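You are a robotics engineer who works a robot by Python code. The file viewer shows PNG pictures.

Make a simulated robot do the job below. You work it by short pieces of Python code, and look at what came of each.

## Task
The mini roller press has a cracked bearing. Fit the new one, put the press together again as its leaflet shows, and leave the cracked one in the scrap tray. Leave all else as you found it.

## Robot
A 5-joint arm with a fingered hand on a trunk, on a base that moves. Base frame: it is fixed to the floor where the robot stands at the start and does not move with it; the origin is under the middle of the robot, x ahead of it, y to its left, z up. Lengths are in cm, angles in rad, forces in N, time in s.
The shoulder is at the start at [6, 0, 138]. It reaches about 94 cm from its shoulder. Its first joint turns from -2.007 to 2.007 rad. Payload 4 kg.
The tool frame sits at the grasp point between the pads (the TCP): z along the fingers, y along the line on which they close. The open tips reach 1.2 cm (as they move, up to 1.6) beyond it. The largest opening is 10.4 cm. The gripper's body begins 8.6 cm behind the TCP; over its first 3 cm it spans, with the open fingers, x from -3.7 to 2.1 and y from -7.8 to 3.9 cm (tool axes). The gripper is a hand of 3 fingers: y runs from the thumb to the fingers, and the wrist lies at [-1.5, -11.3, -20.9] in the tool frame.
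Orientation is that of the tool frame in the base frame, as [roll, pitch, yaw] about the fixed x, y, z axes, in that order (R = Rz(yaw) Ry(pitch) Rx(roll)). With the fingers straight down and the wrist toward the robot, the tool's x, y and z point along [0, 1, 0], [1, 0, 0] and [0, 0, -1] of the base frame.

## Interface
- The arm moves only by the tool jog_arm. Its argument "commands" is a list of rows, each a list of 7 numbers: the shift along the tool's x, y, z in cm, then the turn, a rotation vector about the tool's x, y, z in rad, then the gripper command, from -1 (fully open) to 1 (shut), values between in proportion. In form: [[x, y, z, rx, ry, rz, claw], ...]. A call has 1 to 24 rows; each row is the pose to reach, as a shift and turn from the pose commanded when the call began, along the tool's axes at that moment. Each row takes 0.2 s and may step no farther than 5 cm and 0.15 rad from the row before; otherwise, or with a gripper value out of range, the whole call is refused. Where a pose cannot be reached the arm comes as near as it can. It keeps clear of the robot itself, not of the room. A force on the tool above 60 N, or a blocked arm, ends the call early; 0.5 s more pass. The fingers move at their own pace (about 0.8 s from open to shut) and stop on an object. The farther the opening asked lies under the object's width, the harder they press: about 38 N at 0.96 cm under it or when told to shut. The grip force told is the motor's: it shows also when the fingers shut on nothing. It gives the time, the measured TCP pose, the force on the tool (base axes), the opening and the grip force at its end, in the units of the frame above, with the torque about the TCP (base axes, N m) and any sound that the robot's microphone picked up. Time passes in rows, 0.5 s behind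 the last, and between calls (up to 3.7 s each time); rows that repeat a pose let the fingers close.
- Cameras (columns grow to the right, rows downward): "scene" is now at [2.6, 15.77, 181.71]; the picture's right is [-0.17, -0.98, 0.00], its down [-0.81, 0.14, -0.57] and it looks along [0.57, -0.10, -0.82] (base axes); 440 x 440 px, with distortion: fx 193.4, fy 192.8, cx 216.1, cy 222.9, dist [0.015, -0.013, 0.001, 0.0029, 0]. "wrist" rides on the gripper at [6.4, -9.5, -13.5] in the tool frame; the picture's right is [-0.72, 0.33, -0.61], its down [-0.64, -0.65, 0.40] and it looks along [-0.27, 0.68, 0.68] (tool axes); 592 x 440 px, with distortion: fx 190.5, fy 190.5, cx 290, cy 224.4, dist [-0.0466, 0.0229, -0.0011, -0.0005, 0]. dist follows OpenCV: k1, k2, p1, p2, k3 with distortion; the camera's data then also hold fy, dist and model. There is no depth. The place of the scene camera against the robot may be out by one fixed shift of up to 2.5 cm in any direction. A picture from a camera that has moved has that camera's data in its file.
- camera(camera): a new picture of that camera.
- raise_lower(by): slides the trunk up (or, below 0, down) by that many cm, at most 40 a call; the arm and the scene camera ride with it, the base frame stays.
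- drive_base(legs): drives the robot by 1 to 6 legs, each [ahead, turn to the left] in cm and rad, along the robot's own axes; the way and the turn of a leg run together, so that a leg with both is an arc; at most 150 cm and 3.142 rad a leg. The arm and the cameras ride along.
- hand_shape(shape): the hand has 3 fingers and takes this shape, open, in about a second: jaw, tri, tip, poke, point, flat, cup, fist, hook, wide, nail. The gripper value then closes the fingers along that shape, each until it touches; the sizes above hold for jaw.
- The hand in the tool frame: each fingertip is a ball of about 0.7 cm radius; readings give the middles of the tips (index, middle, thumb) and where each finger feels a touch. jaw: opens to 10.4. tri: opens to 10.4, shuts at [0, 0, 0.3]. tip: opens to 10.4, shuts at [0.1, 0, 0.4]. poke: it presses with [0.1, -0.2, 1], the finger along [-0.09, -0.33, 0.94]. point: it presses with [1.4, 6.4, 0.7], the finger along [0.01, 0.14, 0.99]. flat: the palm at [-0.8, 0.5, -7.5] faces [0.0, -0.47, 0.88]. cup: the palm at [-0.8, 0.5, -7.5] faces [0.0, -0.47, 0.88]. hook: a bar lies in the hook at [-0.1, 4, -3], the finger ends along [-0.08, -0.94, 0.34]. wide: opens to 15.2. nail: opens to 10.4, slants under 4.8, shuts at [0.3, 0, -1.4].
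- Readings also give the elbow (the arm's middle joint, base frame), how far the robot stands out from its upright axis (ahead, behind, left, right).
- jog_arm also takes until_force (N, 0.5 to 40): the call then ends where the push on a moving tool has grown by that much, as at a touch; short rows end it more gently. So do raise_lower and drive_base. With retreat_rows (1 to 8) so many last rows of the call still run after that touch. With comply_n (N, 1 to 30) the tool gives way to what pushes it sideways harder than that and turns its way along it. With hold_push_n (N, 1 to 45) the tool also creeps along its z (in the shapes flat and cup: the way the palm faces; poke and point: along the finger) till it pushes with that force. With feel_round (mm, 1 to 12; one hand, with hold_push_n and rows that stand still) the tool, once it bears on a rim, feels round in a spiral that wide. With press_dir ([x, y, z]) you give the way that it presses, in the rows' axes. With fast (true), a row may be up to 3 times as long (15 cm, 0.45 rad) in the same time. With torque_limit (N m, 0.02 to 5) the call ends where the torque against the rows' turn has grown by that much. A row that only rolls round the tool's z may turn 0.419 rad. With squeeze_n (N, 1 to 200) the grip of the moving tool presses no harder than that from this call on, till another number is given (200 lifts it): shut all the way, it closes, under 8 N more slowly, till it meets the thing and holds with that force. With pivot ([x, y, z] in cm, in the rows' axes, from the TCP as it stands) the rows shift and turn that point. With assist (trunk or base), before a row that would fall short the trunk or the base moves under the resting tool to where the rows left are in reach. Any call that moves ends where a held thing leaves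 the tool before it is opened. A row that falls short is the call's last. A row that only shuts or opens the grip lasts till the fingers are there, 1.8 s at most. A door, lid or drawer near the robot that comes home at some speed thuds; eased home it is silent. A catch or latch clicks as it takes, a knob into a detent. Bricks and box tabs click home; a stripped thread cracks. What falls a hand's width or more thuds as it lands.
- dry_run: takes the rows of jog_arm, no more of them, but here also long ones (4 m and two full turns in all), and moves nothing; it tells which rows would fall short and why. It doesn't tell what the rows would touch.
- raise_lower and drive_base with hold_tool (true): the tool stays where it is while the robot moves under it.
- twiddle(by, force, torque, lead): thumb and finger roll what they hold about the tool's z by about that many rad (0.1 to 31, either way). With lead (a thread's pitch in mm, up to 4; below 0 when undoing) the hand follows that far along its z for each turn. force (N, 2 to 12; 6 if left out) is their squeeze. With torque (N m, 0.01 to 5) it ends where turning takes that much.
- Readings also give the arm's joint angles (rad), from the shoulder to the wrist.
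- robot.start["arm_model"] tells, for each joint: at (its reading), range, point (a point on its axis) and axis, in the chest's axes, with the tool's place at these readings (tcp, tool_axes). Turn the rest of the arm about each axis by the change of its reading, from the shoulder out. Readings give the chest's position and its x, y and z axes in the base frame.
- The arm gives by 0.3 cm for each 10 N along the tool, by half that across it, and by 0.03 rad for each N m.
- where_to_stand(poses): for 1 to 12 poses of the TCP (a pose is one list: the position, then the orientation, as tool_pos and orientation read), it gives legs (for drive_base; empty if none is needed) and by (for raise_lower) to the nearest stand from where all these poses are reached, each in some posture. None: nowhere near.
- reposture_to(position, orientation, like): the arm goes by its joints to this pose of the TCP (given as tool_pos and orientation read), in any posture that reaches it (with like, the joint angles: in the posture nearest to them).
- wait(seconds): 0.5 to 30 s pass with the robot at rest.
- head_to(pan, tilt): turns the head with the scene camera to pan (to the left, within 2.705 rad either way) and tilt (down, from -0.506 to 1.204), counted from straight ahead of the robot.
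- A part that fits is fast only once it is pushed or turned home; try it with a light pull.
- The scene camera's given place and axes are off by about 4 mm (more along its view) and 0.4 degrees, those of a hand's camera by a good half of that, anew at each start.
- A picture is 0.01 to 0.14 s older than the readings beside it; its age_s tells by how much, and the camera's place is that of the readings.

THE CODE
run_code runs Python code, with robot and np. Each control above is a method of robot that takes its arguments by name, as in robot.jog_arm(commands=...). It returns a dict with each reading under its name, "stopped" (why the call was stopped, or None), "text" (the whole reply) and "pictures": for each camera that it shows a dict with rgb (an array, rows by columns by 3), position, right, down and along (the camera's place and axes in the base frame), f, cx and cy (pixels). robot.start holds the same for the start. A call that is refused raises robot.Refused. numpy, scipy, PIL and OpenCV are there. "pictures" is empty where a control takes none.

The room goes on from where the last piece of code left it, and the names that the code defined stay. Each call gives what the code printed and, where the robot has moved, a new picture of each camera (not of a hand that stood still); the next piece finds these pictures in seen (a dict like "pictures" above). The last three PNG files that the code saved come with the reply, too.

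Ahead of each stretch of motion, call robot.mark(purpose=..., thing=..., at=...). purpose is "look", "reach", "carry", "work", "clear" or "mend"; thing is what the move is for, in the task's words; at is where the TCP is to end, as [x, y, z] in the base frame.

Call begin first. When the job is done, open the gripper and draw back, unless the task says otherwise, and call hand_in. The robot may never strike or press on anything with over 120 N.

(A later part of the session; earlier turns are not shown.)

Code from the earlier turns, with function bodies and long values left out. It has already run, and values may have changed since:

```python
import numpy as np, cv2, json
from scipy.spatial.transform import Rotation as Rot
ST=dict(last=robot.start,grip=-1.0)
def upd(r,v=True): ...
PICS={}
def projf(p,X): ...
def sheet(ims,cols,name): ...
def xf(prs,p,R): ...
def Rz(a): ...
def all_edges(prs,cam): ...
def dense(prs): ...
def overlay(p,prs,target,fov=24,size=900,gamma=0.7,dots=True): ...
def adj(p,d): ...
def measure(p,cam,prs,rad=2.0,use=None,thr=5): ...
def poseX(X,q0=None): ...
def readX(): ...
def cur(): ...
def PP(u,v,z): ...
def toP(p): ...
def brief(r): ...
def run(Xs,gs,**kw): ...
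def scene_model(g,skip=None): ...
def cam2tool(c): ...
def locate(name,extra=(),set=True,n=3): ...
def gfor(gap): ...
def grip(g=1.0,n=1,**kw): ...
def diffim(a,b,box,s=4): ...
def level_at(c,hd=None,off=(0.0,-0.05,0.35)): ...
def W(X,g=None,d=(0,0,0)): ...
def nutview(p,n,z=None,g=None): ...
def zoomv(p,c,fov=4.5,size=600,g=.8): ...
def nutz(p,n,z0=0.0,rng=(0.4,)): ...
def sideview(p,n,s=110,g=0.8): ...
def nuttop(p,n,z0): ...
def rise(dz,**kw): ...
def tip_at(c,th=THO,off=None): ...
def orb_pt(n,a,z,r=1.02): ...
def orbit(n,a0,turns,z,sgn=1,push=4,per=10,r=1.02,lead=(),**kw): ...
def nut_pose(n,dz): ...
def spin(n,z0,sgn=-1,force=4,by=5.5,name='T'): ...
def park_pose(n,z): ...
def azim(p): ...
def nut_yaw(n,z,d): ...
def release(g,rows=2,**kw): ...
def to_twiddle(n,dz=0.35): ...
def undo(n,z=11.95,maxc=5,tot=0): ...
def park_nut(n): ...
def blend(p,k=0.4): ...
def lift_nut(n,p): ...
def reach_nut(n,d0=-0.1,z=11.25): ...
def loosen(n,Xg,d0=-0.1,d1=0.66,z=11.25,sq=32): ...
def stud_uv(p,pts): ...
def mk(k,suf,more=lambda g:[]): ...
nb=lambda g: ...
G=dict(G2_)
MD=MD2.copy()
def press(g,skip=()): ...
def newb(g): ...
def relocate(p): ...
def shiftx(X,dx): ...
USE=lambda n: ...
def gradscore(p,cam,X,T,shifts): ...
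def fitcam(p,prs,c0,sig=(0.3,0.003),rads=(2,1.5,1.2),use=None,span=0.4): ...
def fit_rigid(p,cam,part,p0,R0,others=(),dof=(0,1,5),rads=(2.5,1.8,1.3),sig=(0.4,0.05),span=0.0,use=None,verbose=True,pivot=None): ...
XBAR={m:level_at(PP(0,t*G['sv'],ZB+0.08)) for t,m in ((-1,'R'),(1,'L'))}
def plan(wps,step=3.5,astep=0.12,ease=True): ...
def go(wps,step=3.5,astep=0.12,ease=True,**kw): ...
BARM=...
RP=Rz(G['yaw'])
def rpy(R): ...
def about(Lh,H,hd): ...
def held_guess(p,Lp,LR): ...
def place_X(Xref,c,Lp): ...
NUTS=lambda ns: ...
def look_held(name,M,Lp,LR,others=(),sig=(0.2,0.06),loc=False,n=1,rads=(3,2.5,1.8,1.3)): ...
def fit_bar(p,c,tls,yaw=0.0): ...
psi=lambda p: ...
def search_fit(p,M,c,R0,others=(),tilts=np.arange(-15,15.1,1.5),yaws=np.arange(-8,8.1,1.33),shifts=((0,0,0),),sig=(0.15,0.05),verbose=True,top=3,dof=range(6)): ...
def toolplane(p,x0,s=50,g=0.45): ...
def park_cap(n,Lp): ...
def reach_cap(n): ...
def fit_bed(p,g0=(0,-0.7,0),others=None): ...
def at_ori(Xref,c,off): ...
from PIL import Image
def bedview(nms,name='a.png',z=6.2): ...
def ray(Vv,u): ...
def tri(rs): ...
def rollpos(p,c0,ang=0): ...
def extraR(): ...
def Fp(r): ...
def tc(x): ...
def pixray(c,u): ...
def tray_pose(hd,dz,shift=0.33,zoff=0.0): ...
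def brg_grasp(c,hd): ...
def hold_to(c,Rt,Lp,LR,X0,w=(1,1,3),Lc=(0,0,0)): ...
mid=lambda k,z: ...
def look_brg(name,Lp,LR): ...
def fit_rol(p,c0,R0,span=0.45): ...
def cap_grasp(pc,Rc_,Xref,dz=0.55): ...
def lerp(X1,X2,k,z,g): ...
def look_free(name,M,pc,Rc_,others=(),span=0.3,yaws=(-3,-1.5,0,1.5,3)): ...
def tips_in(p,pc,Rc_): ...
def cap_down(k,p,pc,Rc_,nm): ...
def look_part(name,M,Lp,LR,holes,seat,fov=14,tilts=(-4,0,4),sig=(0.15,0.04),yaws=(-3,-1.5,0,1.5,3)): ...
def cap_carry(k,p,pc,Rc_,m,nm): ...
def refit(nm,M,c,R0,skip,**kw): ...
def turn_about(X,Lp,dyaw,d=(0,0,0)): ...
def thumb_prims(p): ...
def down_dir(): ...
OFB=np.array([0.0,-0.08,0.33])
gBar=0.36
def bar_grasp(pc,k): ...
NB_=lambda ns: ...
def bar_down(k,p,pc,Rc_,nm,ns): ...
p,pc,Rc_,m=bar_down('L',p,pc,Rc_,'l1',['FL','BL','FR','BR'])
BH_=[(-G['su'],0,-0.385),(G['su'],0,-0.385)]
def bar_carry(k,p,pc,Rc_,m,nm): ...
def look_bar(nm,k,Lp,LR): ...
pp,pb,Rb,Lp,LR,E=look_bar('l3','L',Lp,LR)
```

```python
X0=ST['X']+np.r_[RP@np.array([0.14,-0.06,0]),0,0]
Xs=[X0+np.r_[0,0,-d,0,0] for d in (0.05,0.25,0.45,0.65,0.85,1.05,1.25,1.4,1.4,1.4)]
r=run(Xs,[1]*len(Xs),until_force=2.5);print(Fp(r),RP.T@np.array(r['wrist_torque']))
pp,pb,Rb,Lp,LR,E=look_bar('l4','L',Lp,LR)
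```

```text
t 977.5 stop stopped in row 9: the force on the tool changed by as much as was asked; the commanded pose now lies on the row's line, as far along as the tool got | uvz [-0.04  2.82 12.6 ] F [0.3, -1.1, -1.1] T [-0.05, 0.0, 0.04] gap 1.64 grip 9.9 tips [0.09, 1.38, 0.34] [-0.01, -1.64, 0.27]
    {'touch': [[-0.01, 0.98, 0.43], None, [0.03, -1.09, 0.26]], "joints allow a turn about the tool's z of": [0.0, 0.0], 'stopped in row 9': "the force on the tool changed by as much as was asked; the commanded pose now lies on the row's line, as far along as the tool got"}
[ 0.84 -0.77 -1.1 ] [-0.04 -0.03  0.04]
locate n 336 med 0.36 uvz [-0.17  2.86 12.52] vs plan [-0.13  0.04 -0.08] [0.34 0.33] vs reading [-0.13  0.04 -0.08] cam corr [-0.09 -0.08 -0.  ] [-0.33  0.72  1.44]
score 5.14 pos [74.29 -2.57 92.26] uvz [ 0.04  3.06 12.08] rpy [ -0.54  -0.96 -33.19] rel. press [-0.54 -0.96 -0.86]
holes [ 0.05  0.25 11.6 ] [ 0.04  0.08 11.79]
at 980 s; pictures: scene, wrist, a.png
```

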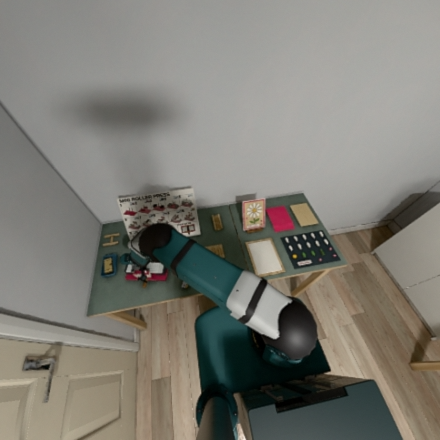

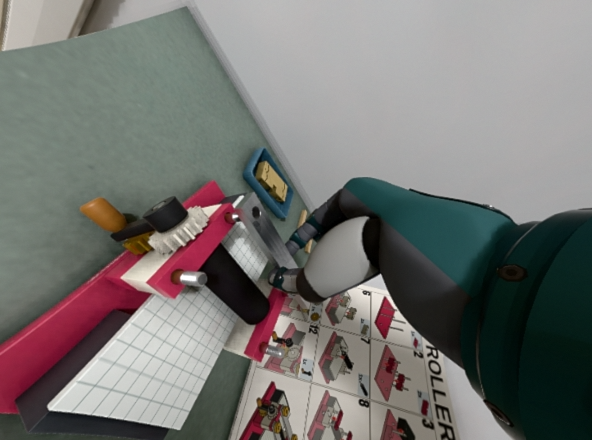

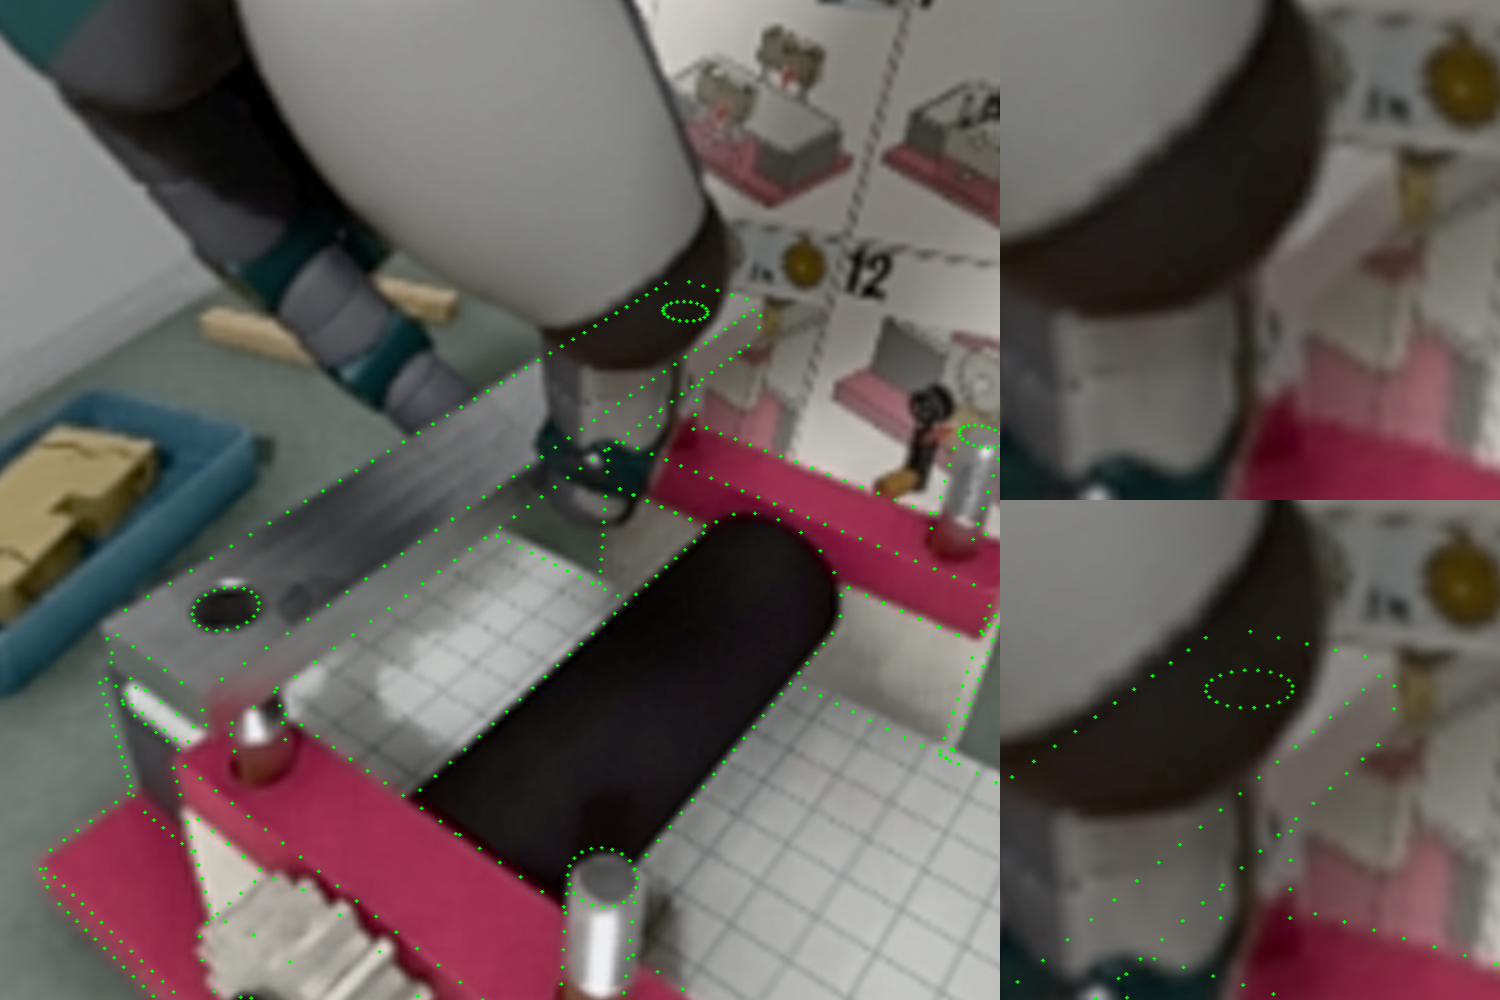

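```python
X0=turn_about(ST['X'],Lp,np.radians(0.6),(0.02,-0.12,0))
Xs=[X0+np.r_[0,0,-d,0,0] for d in (0.0,0.0,0.15,0.3,0.5,0.7,0.9,1.05,1.05,1.05)]
r=run(Xs,[1]*len(Xs),until_force=3.5);print(Fp(r),RP.T@np.array(r['wrist_torque']))
pp,pb,Rb,Lp,LR,E=look_bar('l5','L',Lp,LR)
```

```text
t 985.6 stop stopped in row 5: the force on the tool changed by as much as was asked; the commanded pose now lies on the row's line, as far along as the tool got | uvz [-0.02  2.77 12.63] F [-1.1, 0.3, 0.6] T [-0.01, 0.04, -0.02] gap 1.66 grip 10.0 tips [0.01, 1.42, 0.35] [0.18, -1.69, 0.26]
    {'touch': [[0.14, 0.94, 0.37], None, [0.03, -1.12, 0.33]], "joints allow a turn about the tool's z of": [0.0, 0.0], 'stopped in row 5': "the force on the tool changed by as much as was asked; the commanded pose now lies on the row's line, as far along as the tool got"}
[-1.09 -0.33  0.6 ] [-0.03  0.03 -0.02]
locate n 348 med 0.40 uvz [-0.16  2.68 12.51] vs plan [-0.14 -0.09 -0.13] [-3.62  1.42] vs reading [-0.14 -0.09 -0.13] cam corr [-0.22  0.05  0.04] [1.34 3.22 1.8 ]
score 5.33 pos [74.13 -2.7  92.28] uvz [-0.02  2.88 12.1 ] rpy [  0.45  -0.87 -34.49] rel. press [ 0.45 -0.87 -2.17]
holes [-0.01  0.19 11.63] [-0.02 -0.23 11.8 ]
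at 988 s; pictures: scene, wrist, a.png
```

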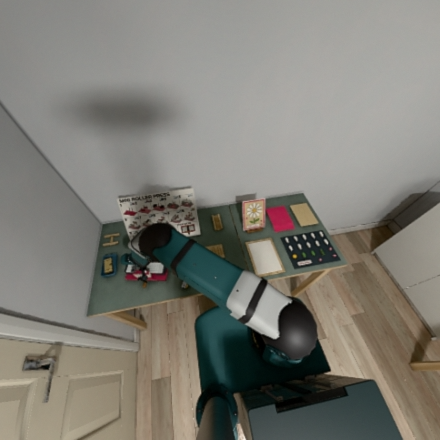

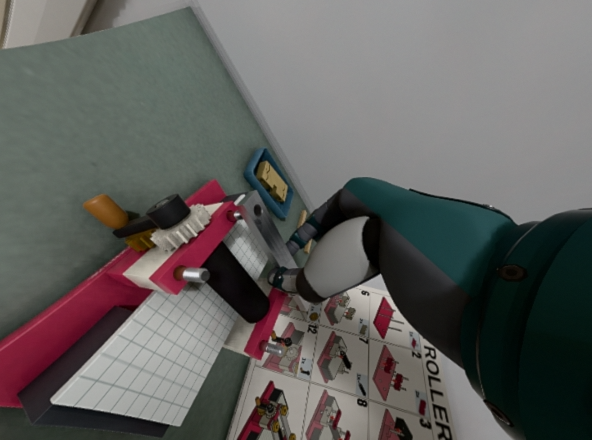

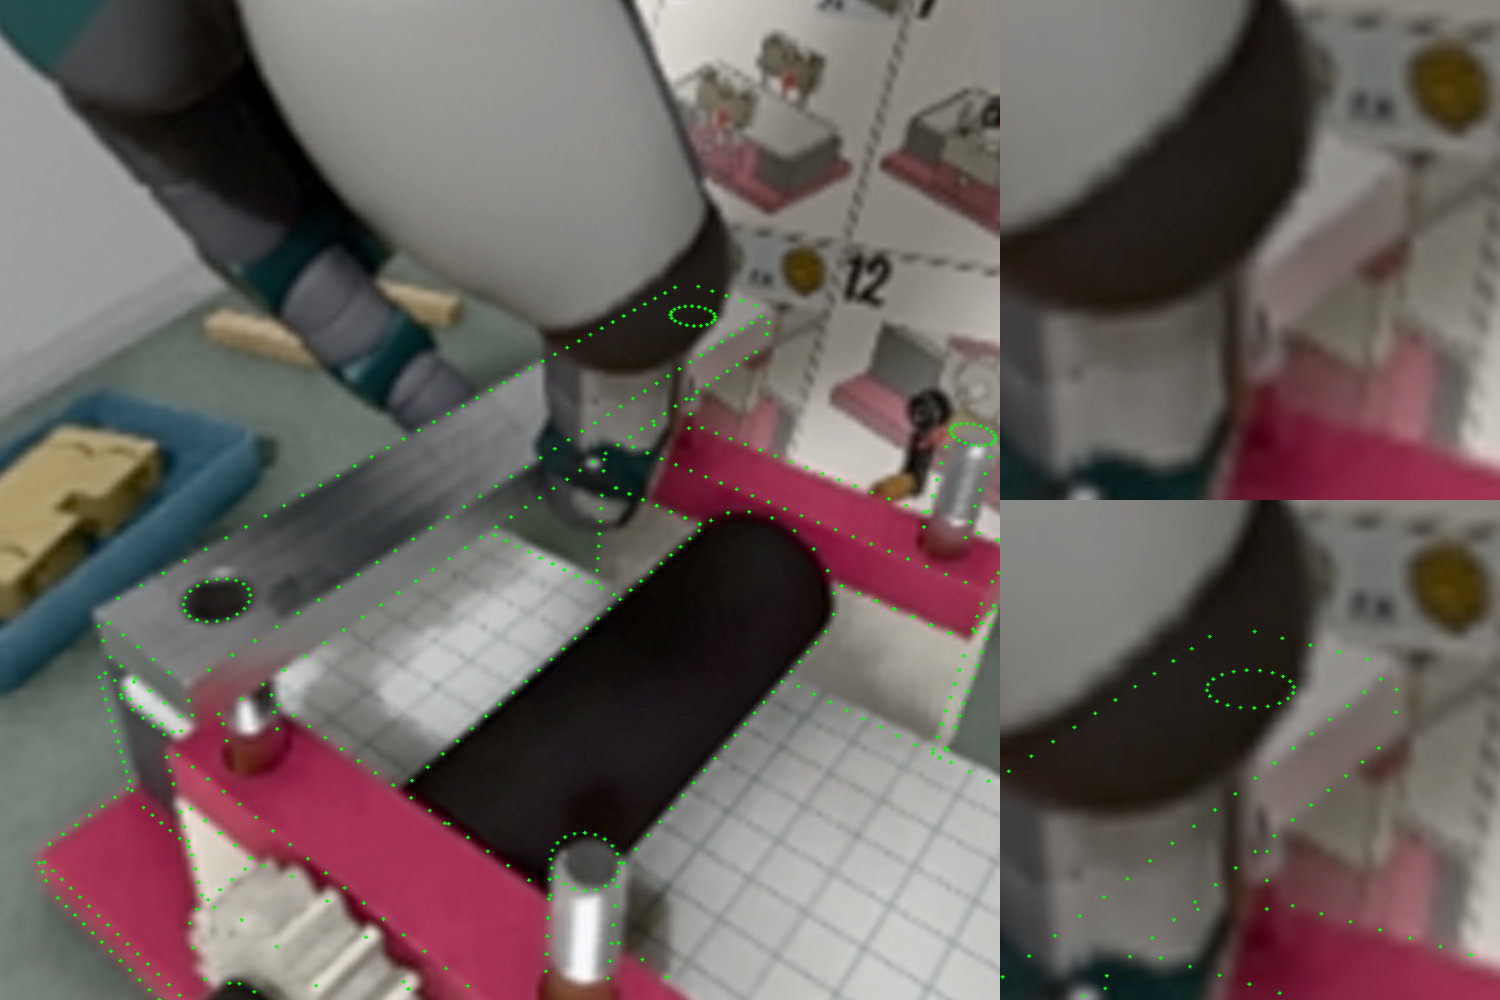

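```python
ims=[]
for nm,z in (('BL0',10.07),('BL1',None),('BL2',None),('BL3',None),('BR0',10.07),('BR1',None)):
    p=dict(PICS[nm]);k=nm[1];sv=G['sv']*(1 if k=='L' else -1);sk=p['skip']|{'bar'+k}
    p['cam']=fitcam(p,scene_model(G,sk),adj(p,MD))[0];p['loc']=cam2tool(p['cam']);t,R=p['loc']
    c0_=PP(0,sv,z) if z else t+R@OFB
    print(nm,'tool',toP(t))
    a,b=search_fit(p,BARM,c0_,RP,scene_model(G,sk)+thumb_prims(p),tilts=np.arange(-12,12.1,1.5) if not z else [0],yaws=np.arange(-4,4.1,1),shifts=[(a,b,z) for a in (-.15,0,.15) for b in (-.15,0,.15) for z in (-.15,0,.15)],sig=(0.15,0.04),top=5)
    print('   holes',[toP(a+b@np.array(h,float))-[h[0],sv,0] for h in BH_])
    c=dict(p['cam']);c['rgb']=p['rgb'];ims.append(overlay(c,xf(BARM,a,b),a,16,500,gamma=0.8))
sheet(ims,3,'a.png')
```

```text
BL0 tool [-0.14  2.84 12.48]
score 5.92 pos [74.45 -2.76 90.1 ] uvz [0.28 3.   9.92] rpy [  1.12  -1.19 -32.73] rel. press [ 1.12 -1.19 -0.4 ]
   holes [array([0.29, 0.15, 9.42]), array([0.28, 0.07, 9.66])]
BL1 tool [-0.3   3.11 12.04]
score 4.97 pos [73.98 -2.5  91.8 ] uvz [-0.26  2.96 11.63] rpy [  2.35  -9.99 -31.03] rel. press [ 2.35 -9.99  1.29]
   holes [array([-0.1 , -0.04, 10.28]), array([-0.28,  0.2 , 12.22])]
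BL2 tool [-0.06  2.91 12.5 ]
score 5.16 pos [74.21 -2.83 92.31] uvz [ 0.11  2.8  12.13] rpy [ -0.    -5.6  -33.96] rel. press [-0.   -5.6  -1.64]
   holes [array([ 0.18,  0.07, 11.2 ]), array([ 0.12, -0.25, 12.29])]
BL3 tool [  7.35 -19.44   4.24]
score 2.90 pos [ 68.69 -25.72  83.9 ] uvz [  7.69 -19.49   3.72] rpy [ -2.61  10.77 -37.39] rel. press [-2.61 10.77 -5.06]
   holes [array([  7.73, -21.92,   4.38]), array([  7.49, -22.88,   2.3 ])]
BR0 tool [-0.34 -2.78 12.24]
score 5.63 pos [71.08 -7.55 90.25] uvz [-0.01 -2.86 10.07] rpy [ -0.92   0.2  -32.16] rel. press [-0.92  0.2   0.16]
   holes [array([-0.01,  0.01,  9.71]), array([-0.01,  0.05,  9.67])]
BR1 tool [-0.31 -2.81 10.35]
score 5.41 pos [70.97 -7.69 90.41] uvz [-0.03 -3.03 10.23] rpy [ -1.33  -1.45 -34.02] rel. press [-1.33 -1.45 -1.7 ]
   holes [array([-0.02,  0.02,  9.71]), array([-0.02, -0.31,  9.99])]
at 988 s; pictures: a.png
```

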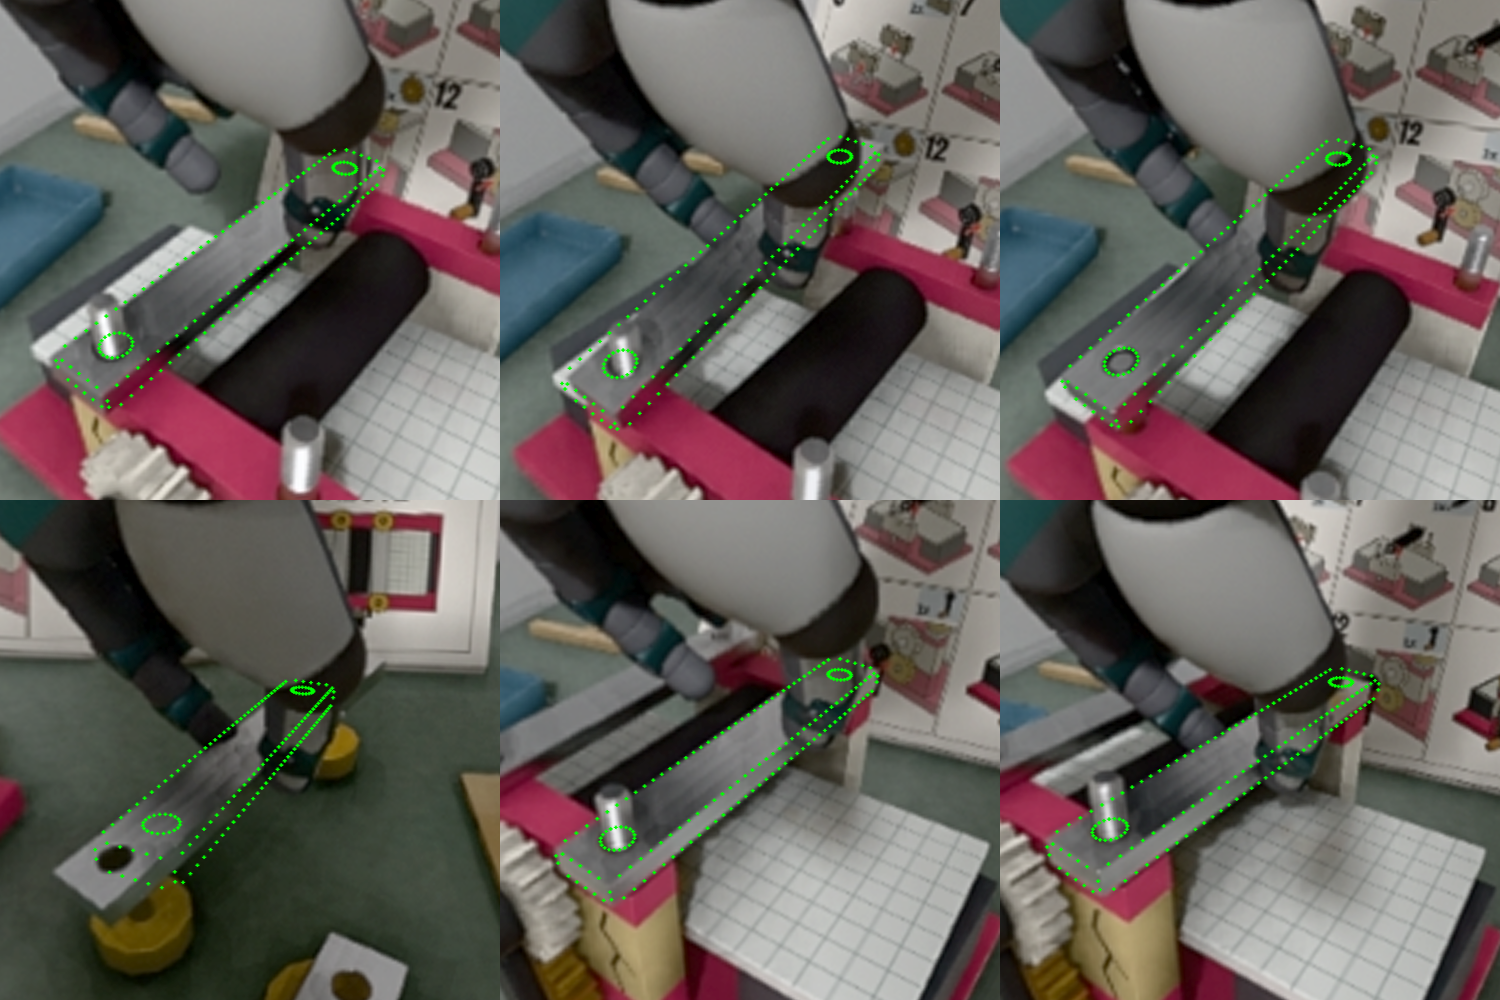

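```python
def fit_con(p,part,p0,R0,others,extra,rads=(2.2,1.6,1.2),sig=(0.3,0.06)):
    cam=p['cam'];part=dense(part)
    for a in part: a['name']='@'+a['name']
    use=lambda n:n.startswith('@');x=np.zeros(6);pose=lambda x:(p0+x[:3],Rot.from_rotvec(x[3:]).as_matrix()@R0);pri=np.array([sig[0]]*3+[sig[1]]*3)
    for rad in rads:
        pp_,RR=pose(x);prs=xf(part,pp_,RR)+list(others);idx,q,n,w,I=measure(p,cam,prs,rad,use);L=(all_edges(prs,cam['position'])[0][idx]-pp_)@RR
        def res(x): a,b=pose(x);return ((projf(cam,L@b.T+a)-q)*n).sum(1)*w
        for it in range(5):
            r=res(x);J=np.array([(res(x+1e-4*np.eye(6)[k])-r)/1e-4 for k in range(6)]).T;W_=1/(1+(r/0.5)**2)/0.6**2
            e=np.array(extra(*pose(x)));Je=np.array([(np.array(extra(*pose(x+1e-4*np.eye(6)[k])))-e)/1e-4 for k in range(6)]).T
            Hs=J.T@(J*W_[:,None])+np.diag(1/pri**2)+Je.T@Je;x+=np.linalg.solve(Hs,-J.T@(W_*r)-x/pri**2-Je.T@e)
    return pose(x)
def bar_con(p,pb,Rb,k,show=True):
    sv=G['sv']*(1 if k=='L' else -1);t,R=p['loc'];ym=(p['tips'][0][1]+p['tips'][2][1])/2
    a,b=fit_con(p,BARM,pb,Rb,scene_model(G,p['skip']|{'bar'+k})+thumb_prims(p),lambda a,b:[((R.T@(a-t))[1]-ym)/0.005])
    E=np.array([toP(a+b@np.array(h,float))-[h[0],sv,0] for h in BH_]);print('constrained',rpy(b),'holes',E[0],E[1],'in hand',R.T@(a-t))
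    return a,b,E
for nm in ('l3','l4','l5'):
    p_=PICS[nm];t,R=p_['loc'];a,b=fit_rigid(p_,p_['cam'],BARM,t+R@Lp,R@LR,scene_model(G)+thumb_prims(p_),dof=range(6),rads=(3,2.2,1.6,1.2),sig=(0.15,0.04),verbose=False);bar_con(p_,a,b,'L')
robot.mark(purpose='mend',thing='tie bar',at=list(XBAR['L'][:3]))
X1=ST['X'].copy();X0=X1+np.r_[RP@np.array([0.26,0.27,0.22]),0,0]
r=run([X1+np.r_[0,0,0.25,0,0],X0,X0,X0],[1]*4);print(Fp(r))
pp,pb,Rb,Lp,LR,E=look_bar('l6','L',Lp,LR);pb,Rb,E=bar_con(pp,pb,Rb,'L')
```

```text
constrained [-0.3   3.04 -3.82] holes [-0.36  0.28 12.98] [-0.4  -0.46 12.39] in hand [ 0.23 -0.12  0.32]
constrained [-1.81 -2.32 -2.33] holes [-0.05  0.05 11.79] [-0.06 -0.41 12.25] in hand [-0.03 -0.13  0.15]
constrained [-0.92 -1.77 -3.12] holes [-0.13 -0.05 11.85] [-0.15 -0.66 12.2 ] in hand [ 0.04 -0.13  0.09]
t 990.3 stop None | uvz [ 0.15  3.09 12.79] F [0.7, -0.2, -2.3] T [-0.02, 0.04, -0.01] gap 1.65 grip 10.0 tips [0.01, 1.42, 0.35] [-0.02, -1.56, 0.28]
    {'mean force': [0.07, 0.04, -1.62], 'touch': [[0.04, 0.95, 0.34], None, [0.01, -1.05, 0.31]], "joints allow a turn about the tool's z of": [0.0, 0.0]}
[ 0.04  0.07 -1.62]
locate n 334 med 0.34 uvz [ 0.02  3.05 12.74] vs plan [-0.22  0.01 -0.11] [-2.72  1.04] vs reading [-0.14 -0.04 -0.05] cam corr [-0.05  0.07 -0.14] [ 0.44  3.19 -0.37]
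score 5.19 pos [74.5  -2.54 92.51] uvz [ 0.2   3.2  12.33] rpy [ -0.6   -3.29 -33.5 ] rel. press [-0.6  -3.29 -1.17]
holes [ 0.23  0.42 11.63] [ 0.21  0.19 12.27]
constrained [-1.88 -3.69 -1.51] holes [ 0.14  0.22 11.81] [ 0.11 -0.08 12.53] in hand [ 0.01 -0.07  0.2 ]
at 990 s; pictures: scene, wrist, a.png
```

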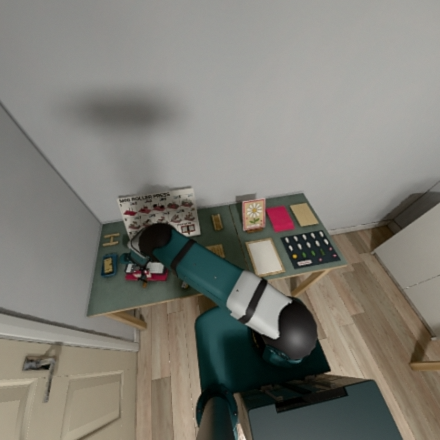

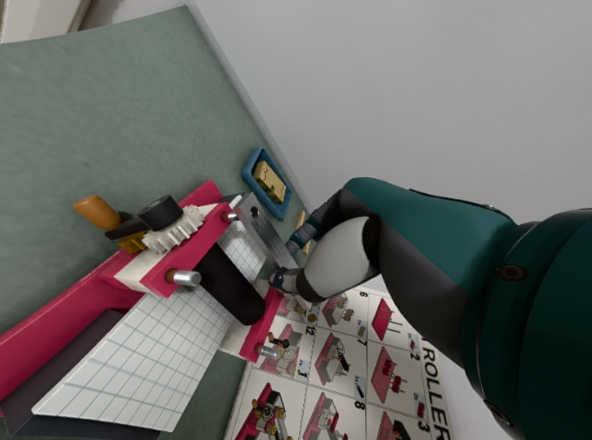

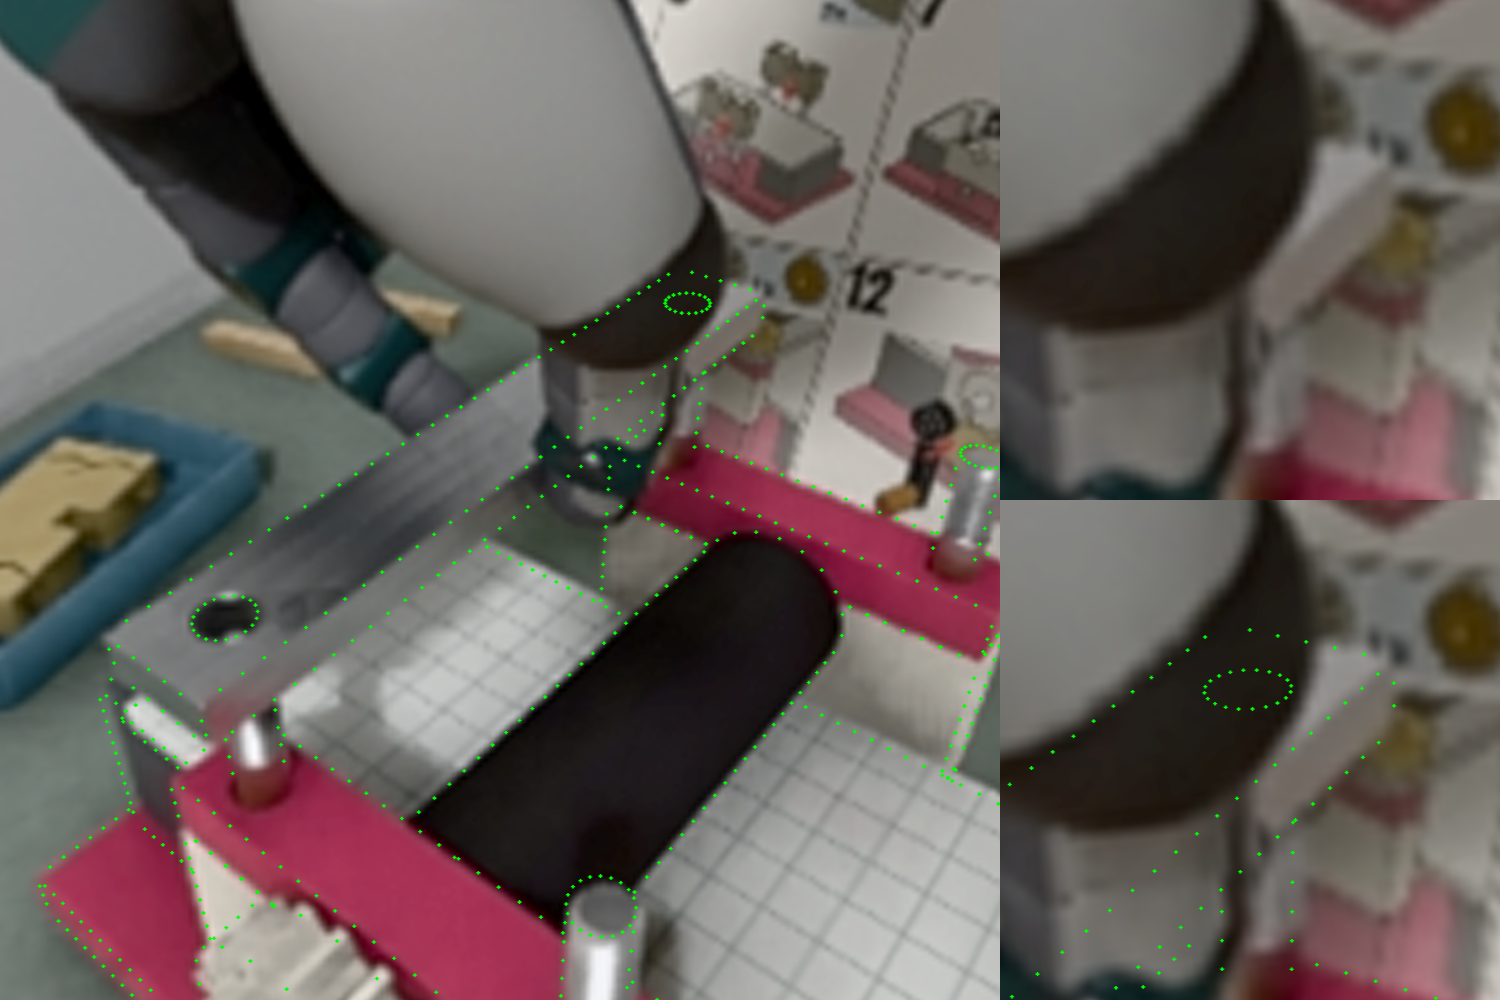

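```python
robot.mark(purpose='carry',thing='tie bar',at=list(XBAR['L'][:3]))
X0=ST['X']+np.r_[RP@np.array([0.03,0.0,0]),0,0]
Xs=[X0+np.r_[0,0,-d,0,0] for d in (0.12,0.25,0.4,0.55,0.7,0.85,1.0,1.15,1.15,1.15)]
r=run(Xs,[1]*len(Xs),until_force=3.0);print(Fp(r),RP.T@np.array(r['wrist_torque']))
pp,pb,Rb,Lp,LR,E=look_bar('l7','L',Lp,LR);pb,Rb,E=bar_con(pp,pb,Rb,'L')
```

```text
t 991.7 stop stopped in row 5: the force on the tool changed by as much as was asked; the commanded pose now lies on the row's line, as far along as the tool got | uvz [ 0.3   3.21 12.55] F [-1.0, -0.4, -1.0] T [0.0, -0.01, -0.02] gap 1.65 grip 10.2 tips [0.19, 1.42, 0.4] [-0.1, -1.57, 0.32]
    {'touch': [[-0.07, 0.93, 0.4], None, [0.08, -0.99, 0.28]], "joints allow a turn about the tool's z of": [0.0, 0.0], 'stopped in row 5': "the force on the tool changed by as much as was asked; the commanded pose now lies on the row's line, as far along as the tool got"}
[-0.63 -0.87 -1.  ] [ 0.01 -0.01 -0.02]
locate n 330 med 0.38 uvz [ 0.13  3.11 12.44] vs plan [-0.17 -0.11 -0.11] [ 0.69 -0.  ] vs reading [-0.17 -0.11 -0.11] cam corr [-0.08 -0.17 -0.01] [0.67 0.23 1.46]
score 5.13 pos [74.68 -2.42 92.07] uvz [ 0.29  3.4  11.89] rpy [ -1.14  -0.3  -31.08] rel. press [-1.14 -0.3   1.25]
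holes [ 0.29  0.38 11.48] [ 0.29  0.62 11.54]
constrained [-2.5  -2.07 -0.76] holes [ 0.22  0.19 11.66] [ 0.21  0.04 12.06] in hand [ 0.03 -0.07  0.2 ]
at 994 s; pictures: scene, wrist, a.png
```

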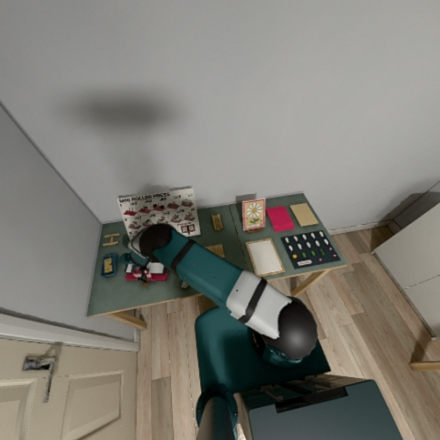

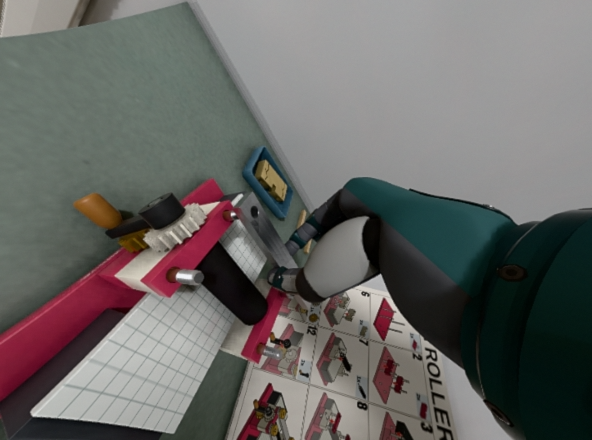

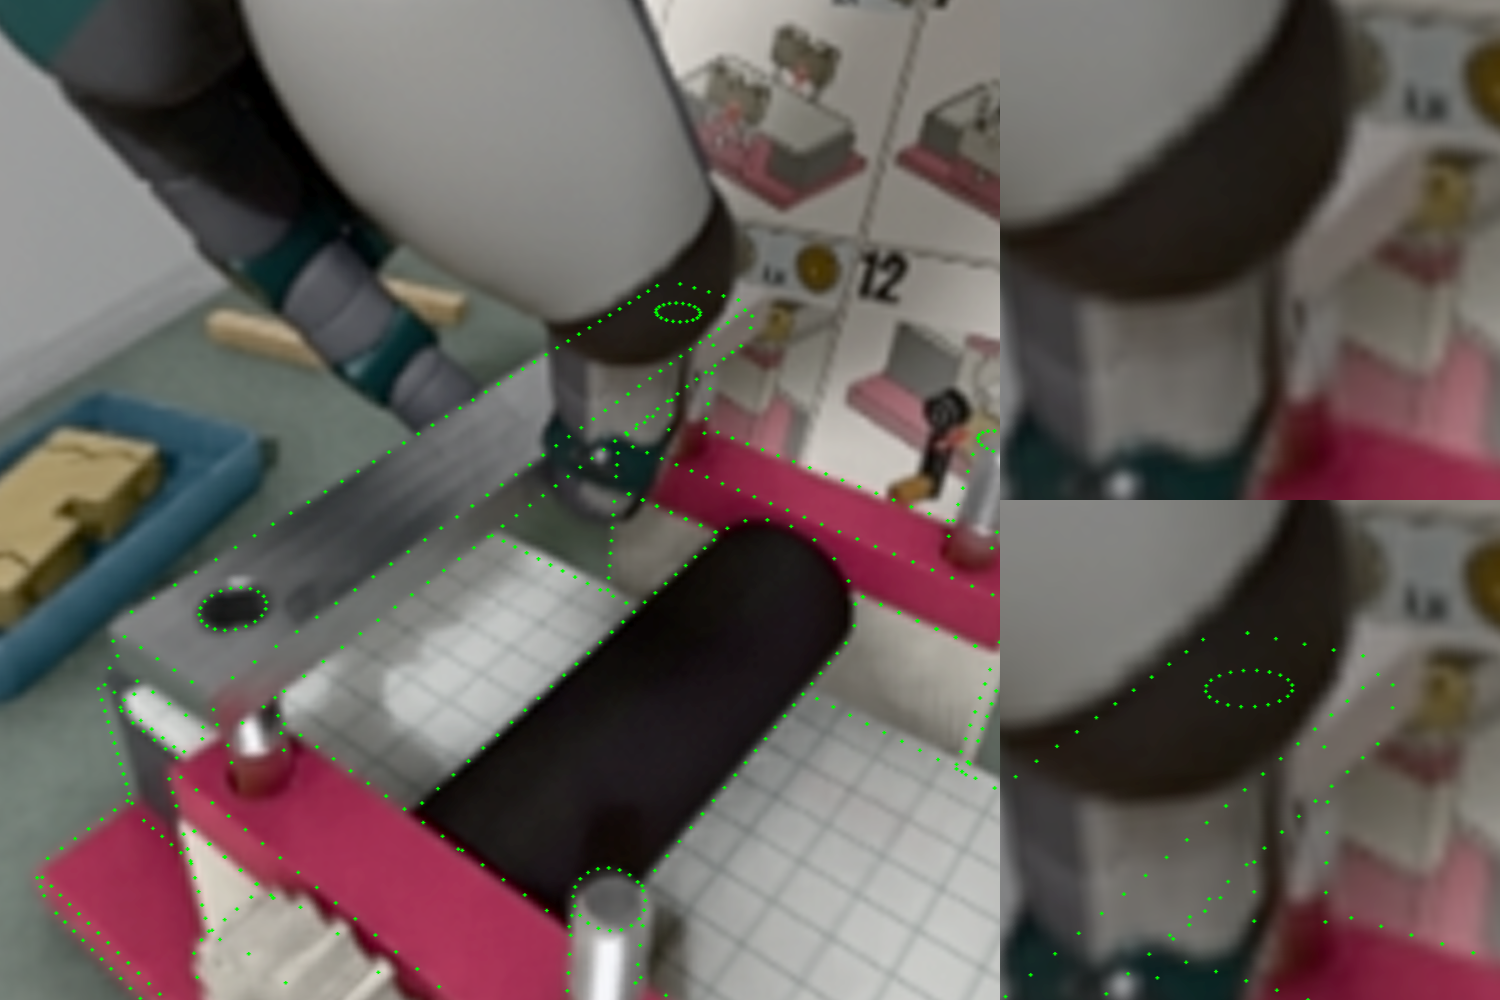

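```python
ims=[]
for u in (-5.585,5.585):
  for nm in ('l4','l6','l7'):
    p_=PICS[nm];c=dict(p_['cam']);c['rgb']=p_['rgb']
    M=[a for a in scene_model(G) if a['name'] in('studFL','studBL','capF','capB')]
    M2=xf(BARM,PP(0,G['sv'],12.03+0.385),RP)
    im=overlay(c,M+M2,PP(u,G['sv'],11.7),5.5,500,gamma=0.7);ims.append(im)
sheet(ims,3,'a.png')
ims=[]
for nm in ('l2','l3','r9'):
    p_=PICS[nm];c=dict(p_['cam']);c['rgb']=p_['rgb']
    M=[a for a in scene_model(G) if a['name'][:4] in('stud','capF','capB')]
    ims.append(overlay(c,M,PP(-5.585,G['sv'],11),3.5,500,gamma=0.7))
for nm in ('l2','l3','l7'):
    p_=PICS[nm];c=dict(p_['cam']);c['rgb']=p_['rgb']
    ims.append(overlay(c,M,PP(-5.585,-G['sv'],11),3.5,500,gamma=0.7))
sheet(ims,3,'b.png')
```

```text
at 994 s; pictures: a.png, b.png
```

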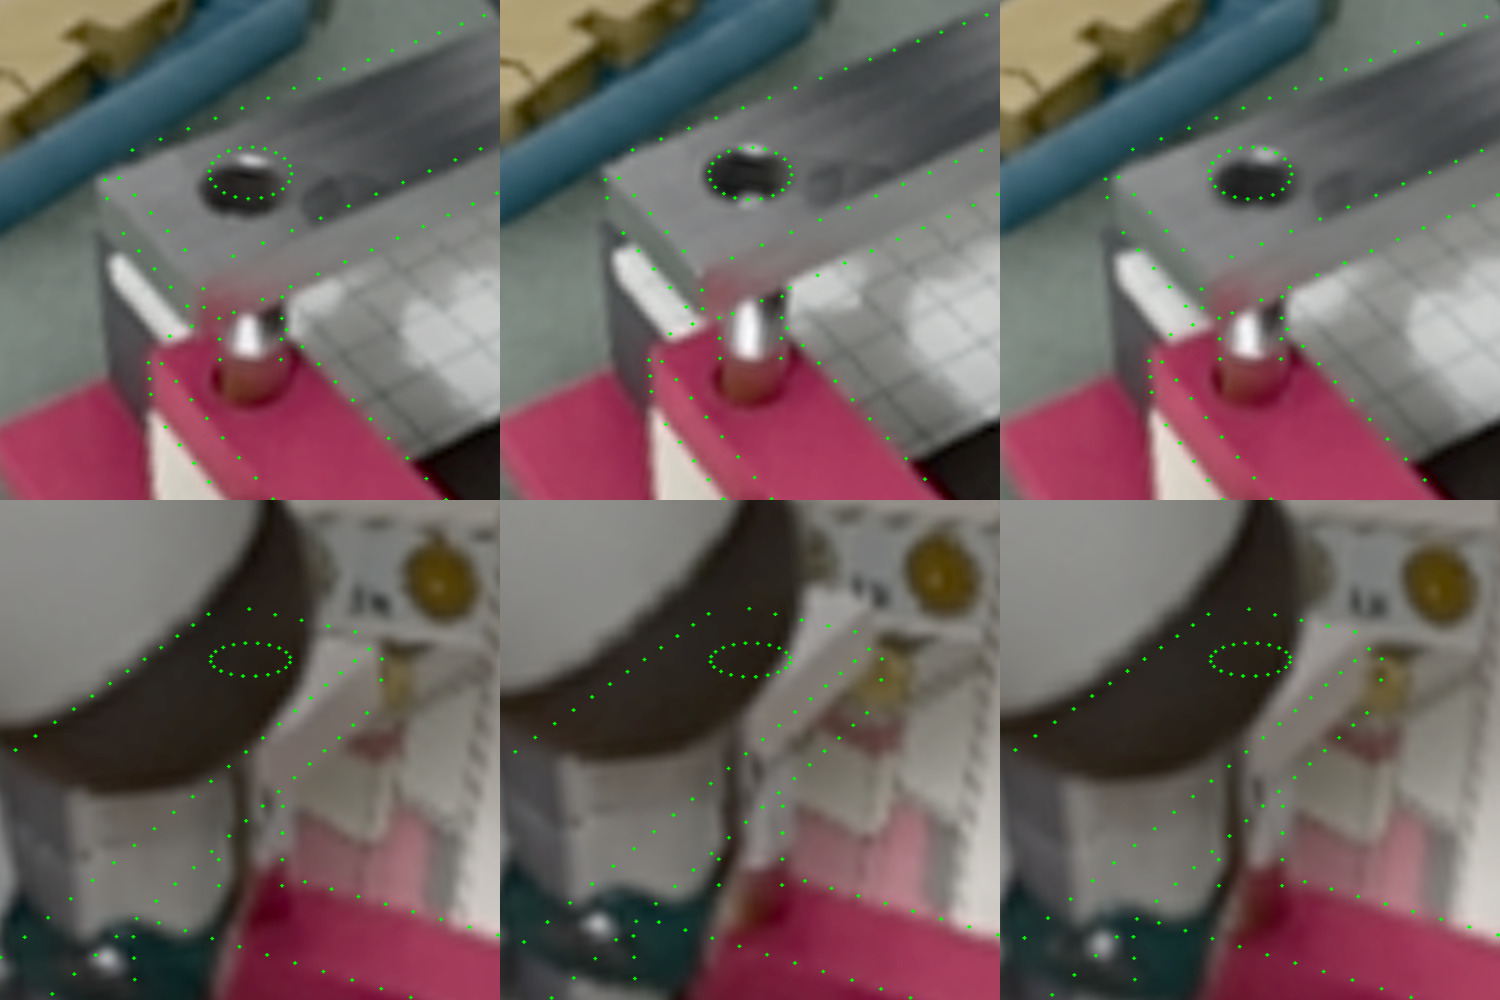

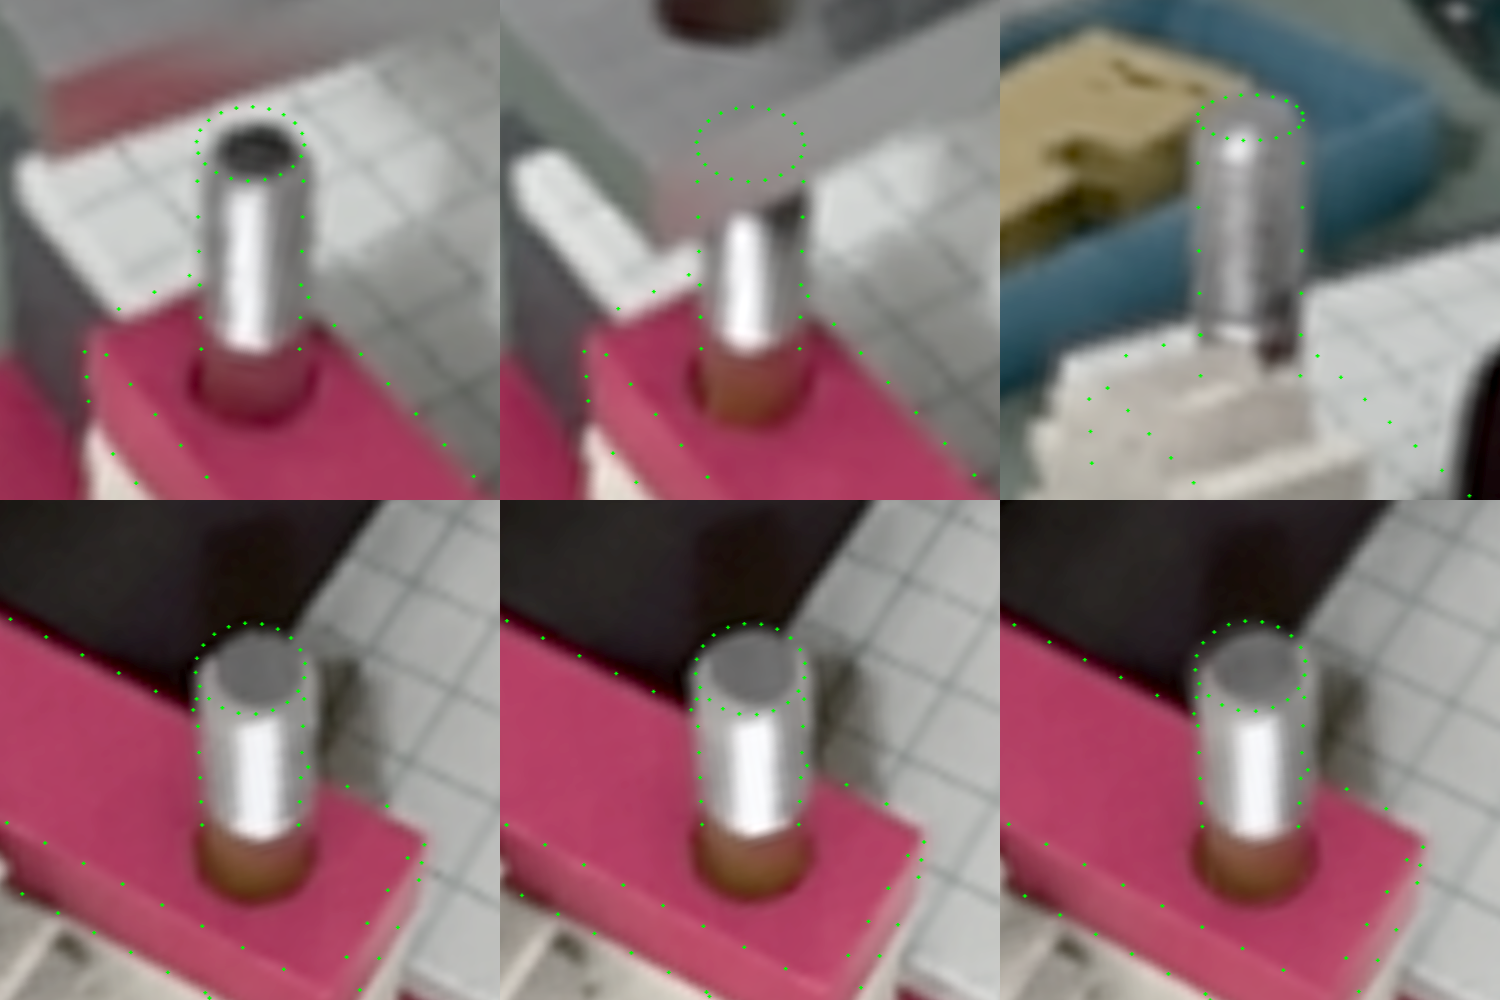

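```python
robot.mark(purpose='work',thing='tie bar',at=list(XBAR['L'][:3]))
X0=ST['X']+np.r_[RP@np.array([-0.03,-0.1,-0.03]),0,0]
r=run([X0],[1])
r=upd(robot.jog_arm(commands=[[0,0,0,0,0,0,1]]*3,hold_push_n=5,feel_round=2,press_dir=down_dir()),False);ST['X']=readX();brief(r)
pp,pb,Rb,Lp,LR,E=look_bar('l8','L',Lp,LR);pb,Rb,E=bar_con(pp,pb,Rb,'L')
```

```text
t 995.1 stop None | uvz [ 0.22  3.03 12.62] F [-0.1, 0.5, -2.5] T [-0.04, 0.0, -0.02] gap 1.66 grip 10.5 tips [0.19, 1.42, 0.4] [0.01, -1.57, 0.39]
    {'touch': [[0.17, 0.89, 0.41], None, [-0.05, -1.07, 0.3]], "joints allow a turn about the tool's z of": [0.0, 0.0]}
t 1014.5 stop None | uvz [ 0.1   3.03 10.21] F [-0.1, 0.2, 1.3] T [-0.02, 0.01, -0.02] gap 1.53 grip 9.7 tips [0.02, 1.42, 0.45] [0.01, -1.57, 0.39]
    {'mean force': [-0.47, -0.06, 1.06], 'touch': [[-0.03, 1.01, 0.44], None, [0.02, -1.11, 0.35]], "joints allow a turn about the tool's z of": [0.0, 0.0], 'the tool went since the first touch': [-0.05, 0.03, 0.02]}
locate n 322 med 0.33 uvz [-0.05  3.03 10.24] vs plan [-0.14 -0.    0.03] [ 1.03 -0.81] vs reading [-0.14 -0.    0.03] cam corr [-0.16 -0.05 -0.08] [ 1.35 -0.35 -1.79]
score 5.42 pos [74.66 -2.26 89.7 ] uvz [0.19 3.53 9.52] rpy [  0.97   0.58 -31.45] rel. press [0.97 0.58 0.87]
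holes [0.18 0.55 9.19] [0.18 0.72 9.07]
constrained [-0.87 -1.69 -1.64] holes [0.05 0.21 9.49] [ 0.04 -0.11  9.82] in hand [ 0.01 -0.07  0.21]
at 1017 s; pictures: scene, wrist, a.png
```

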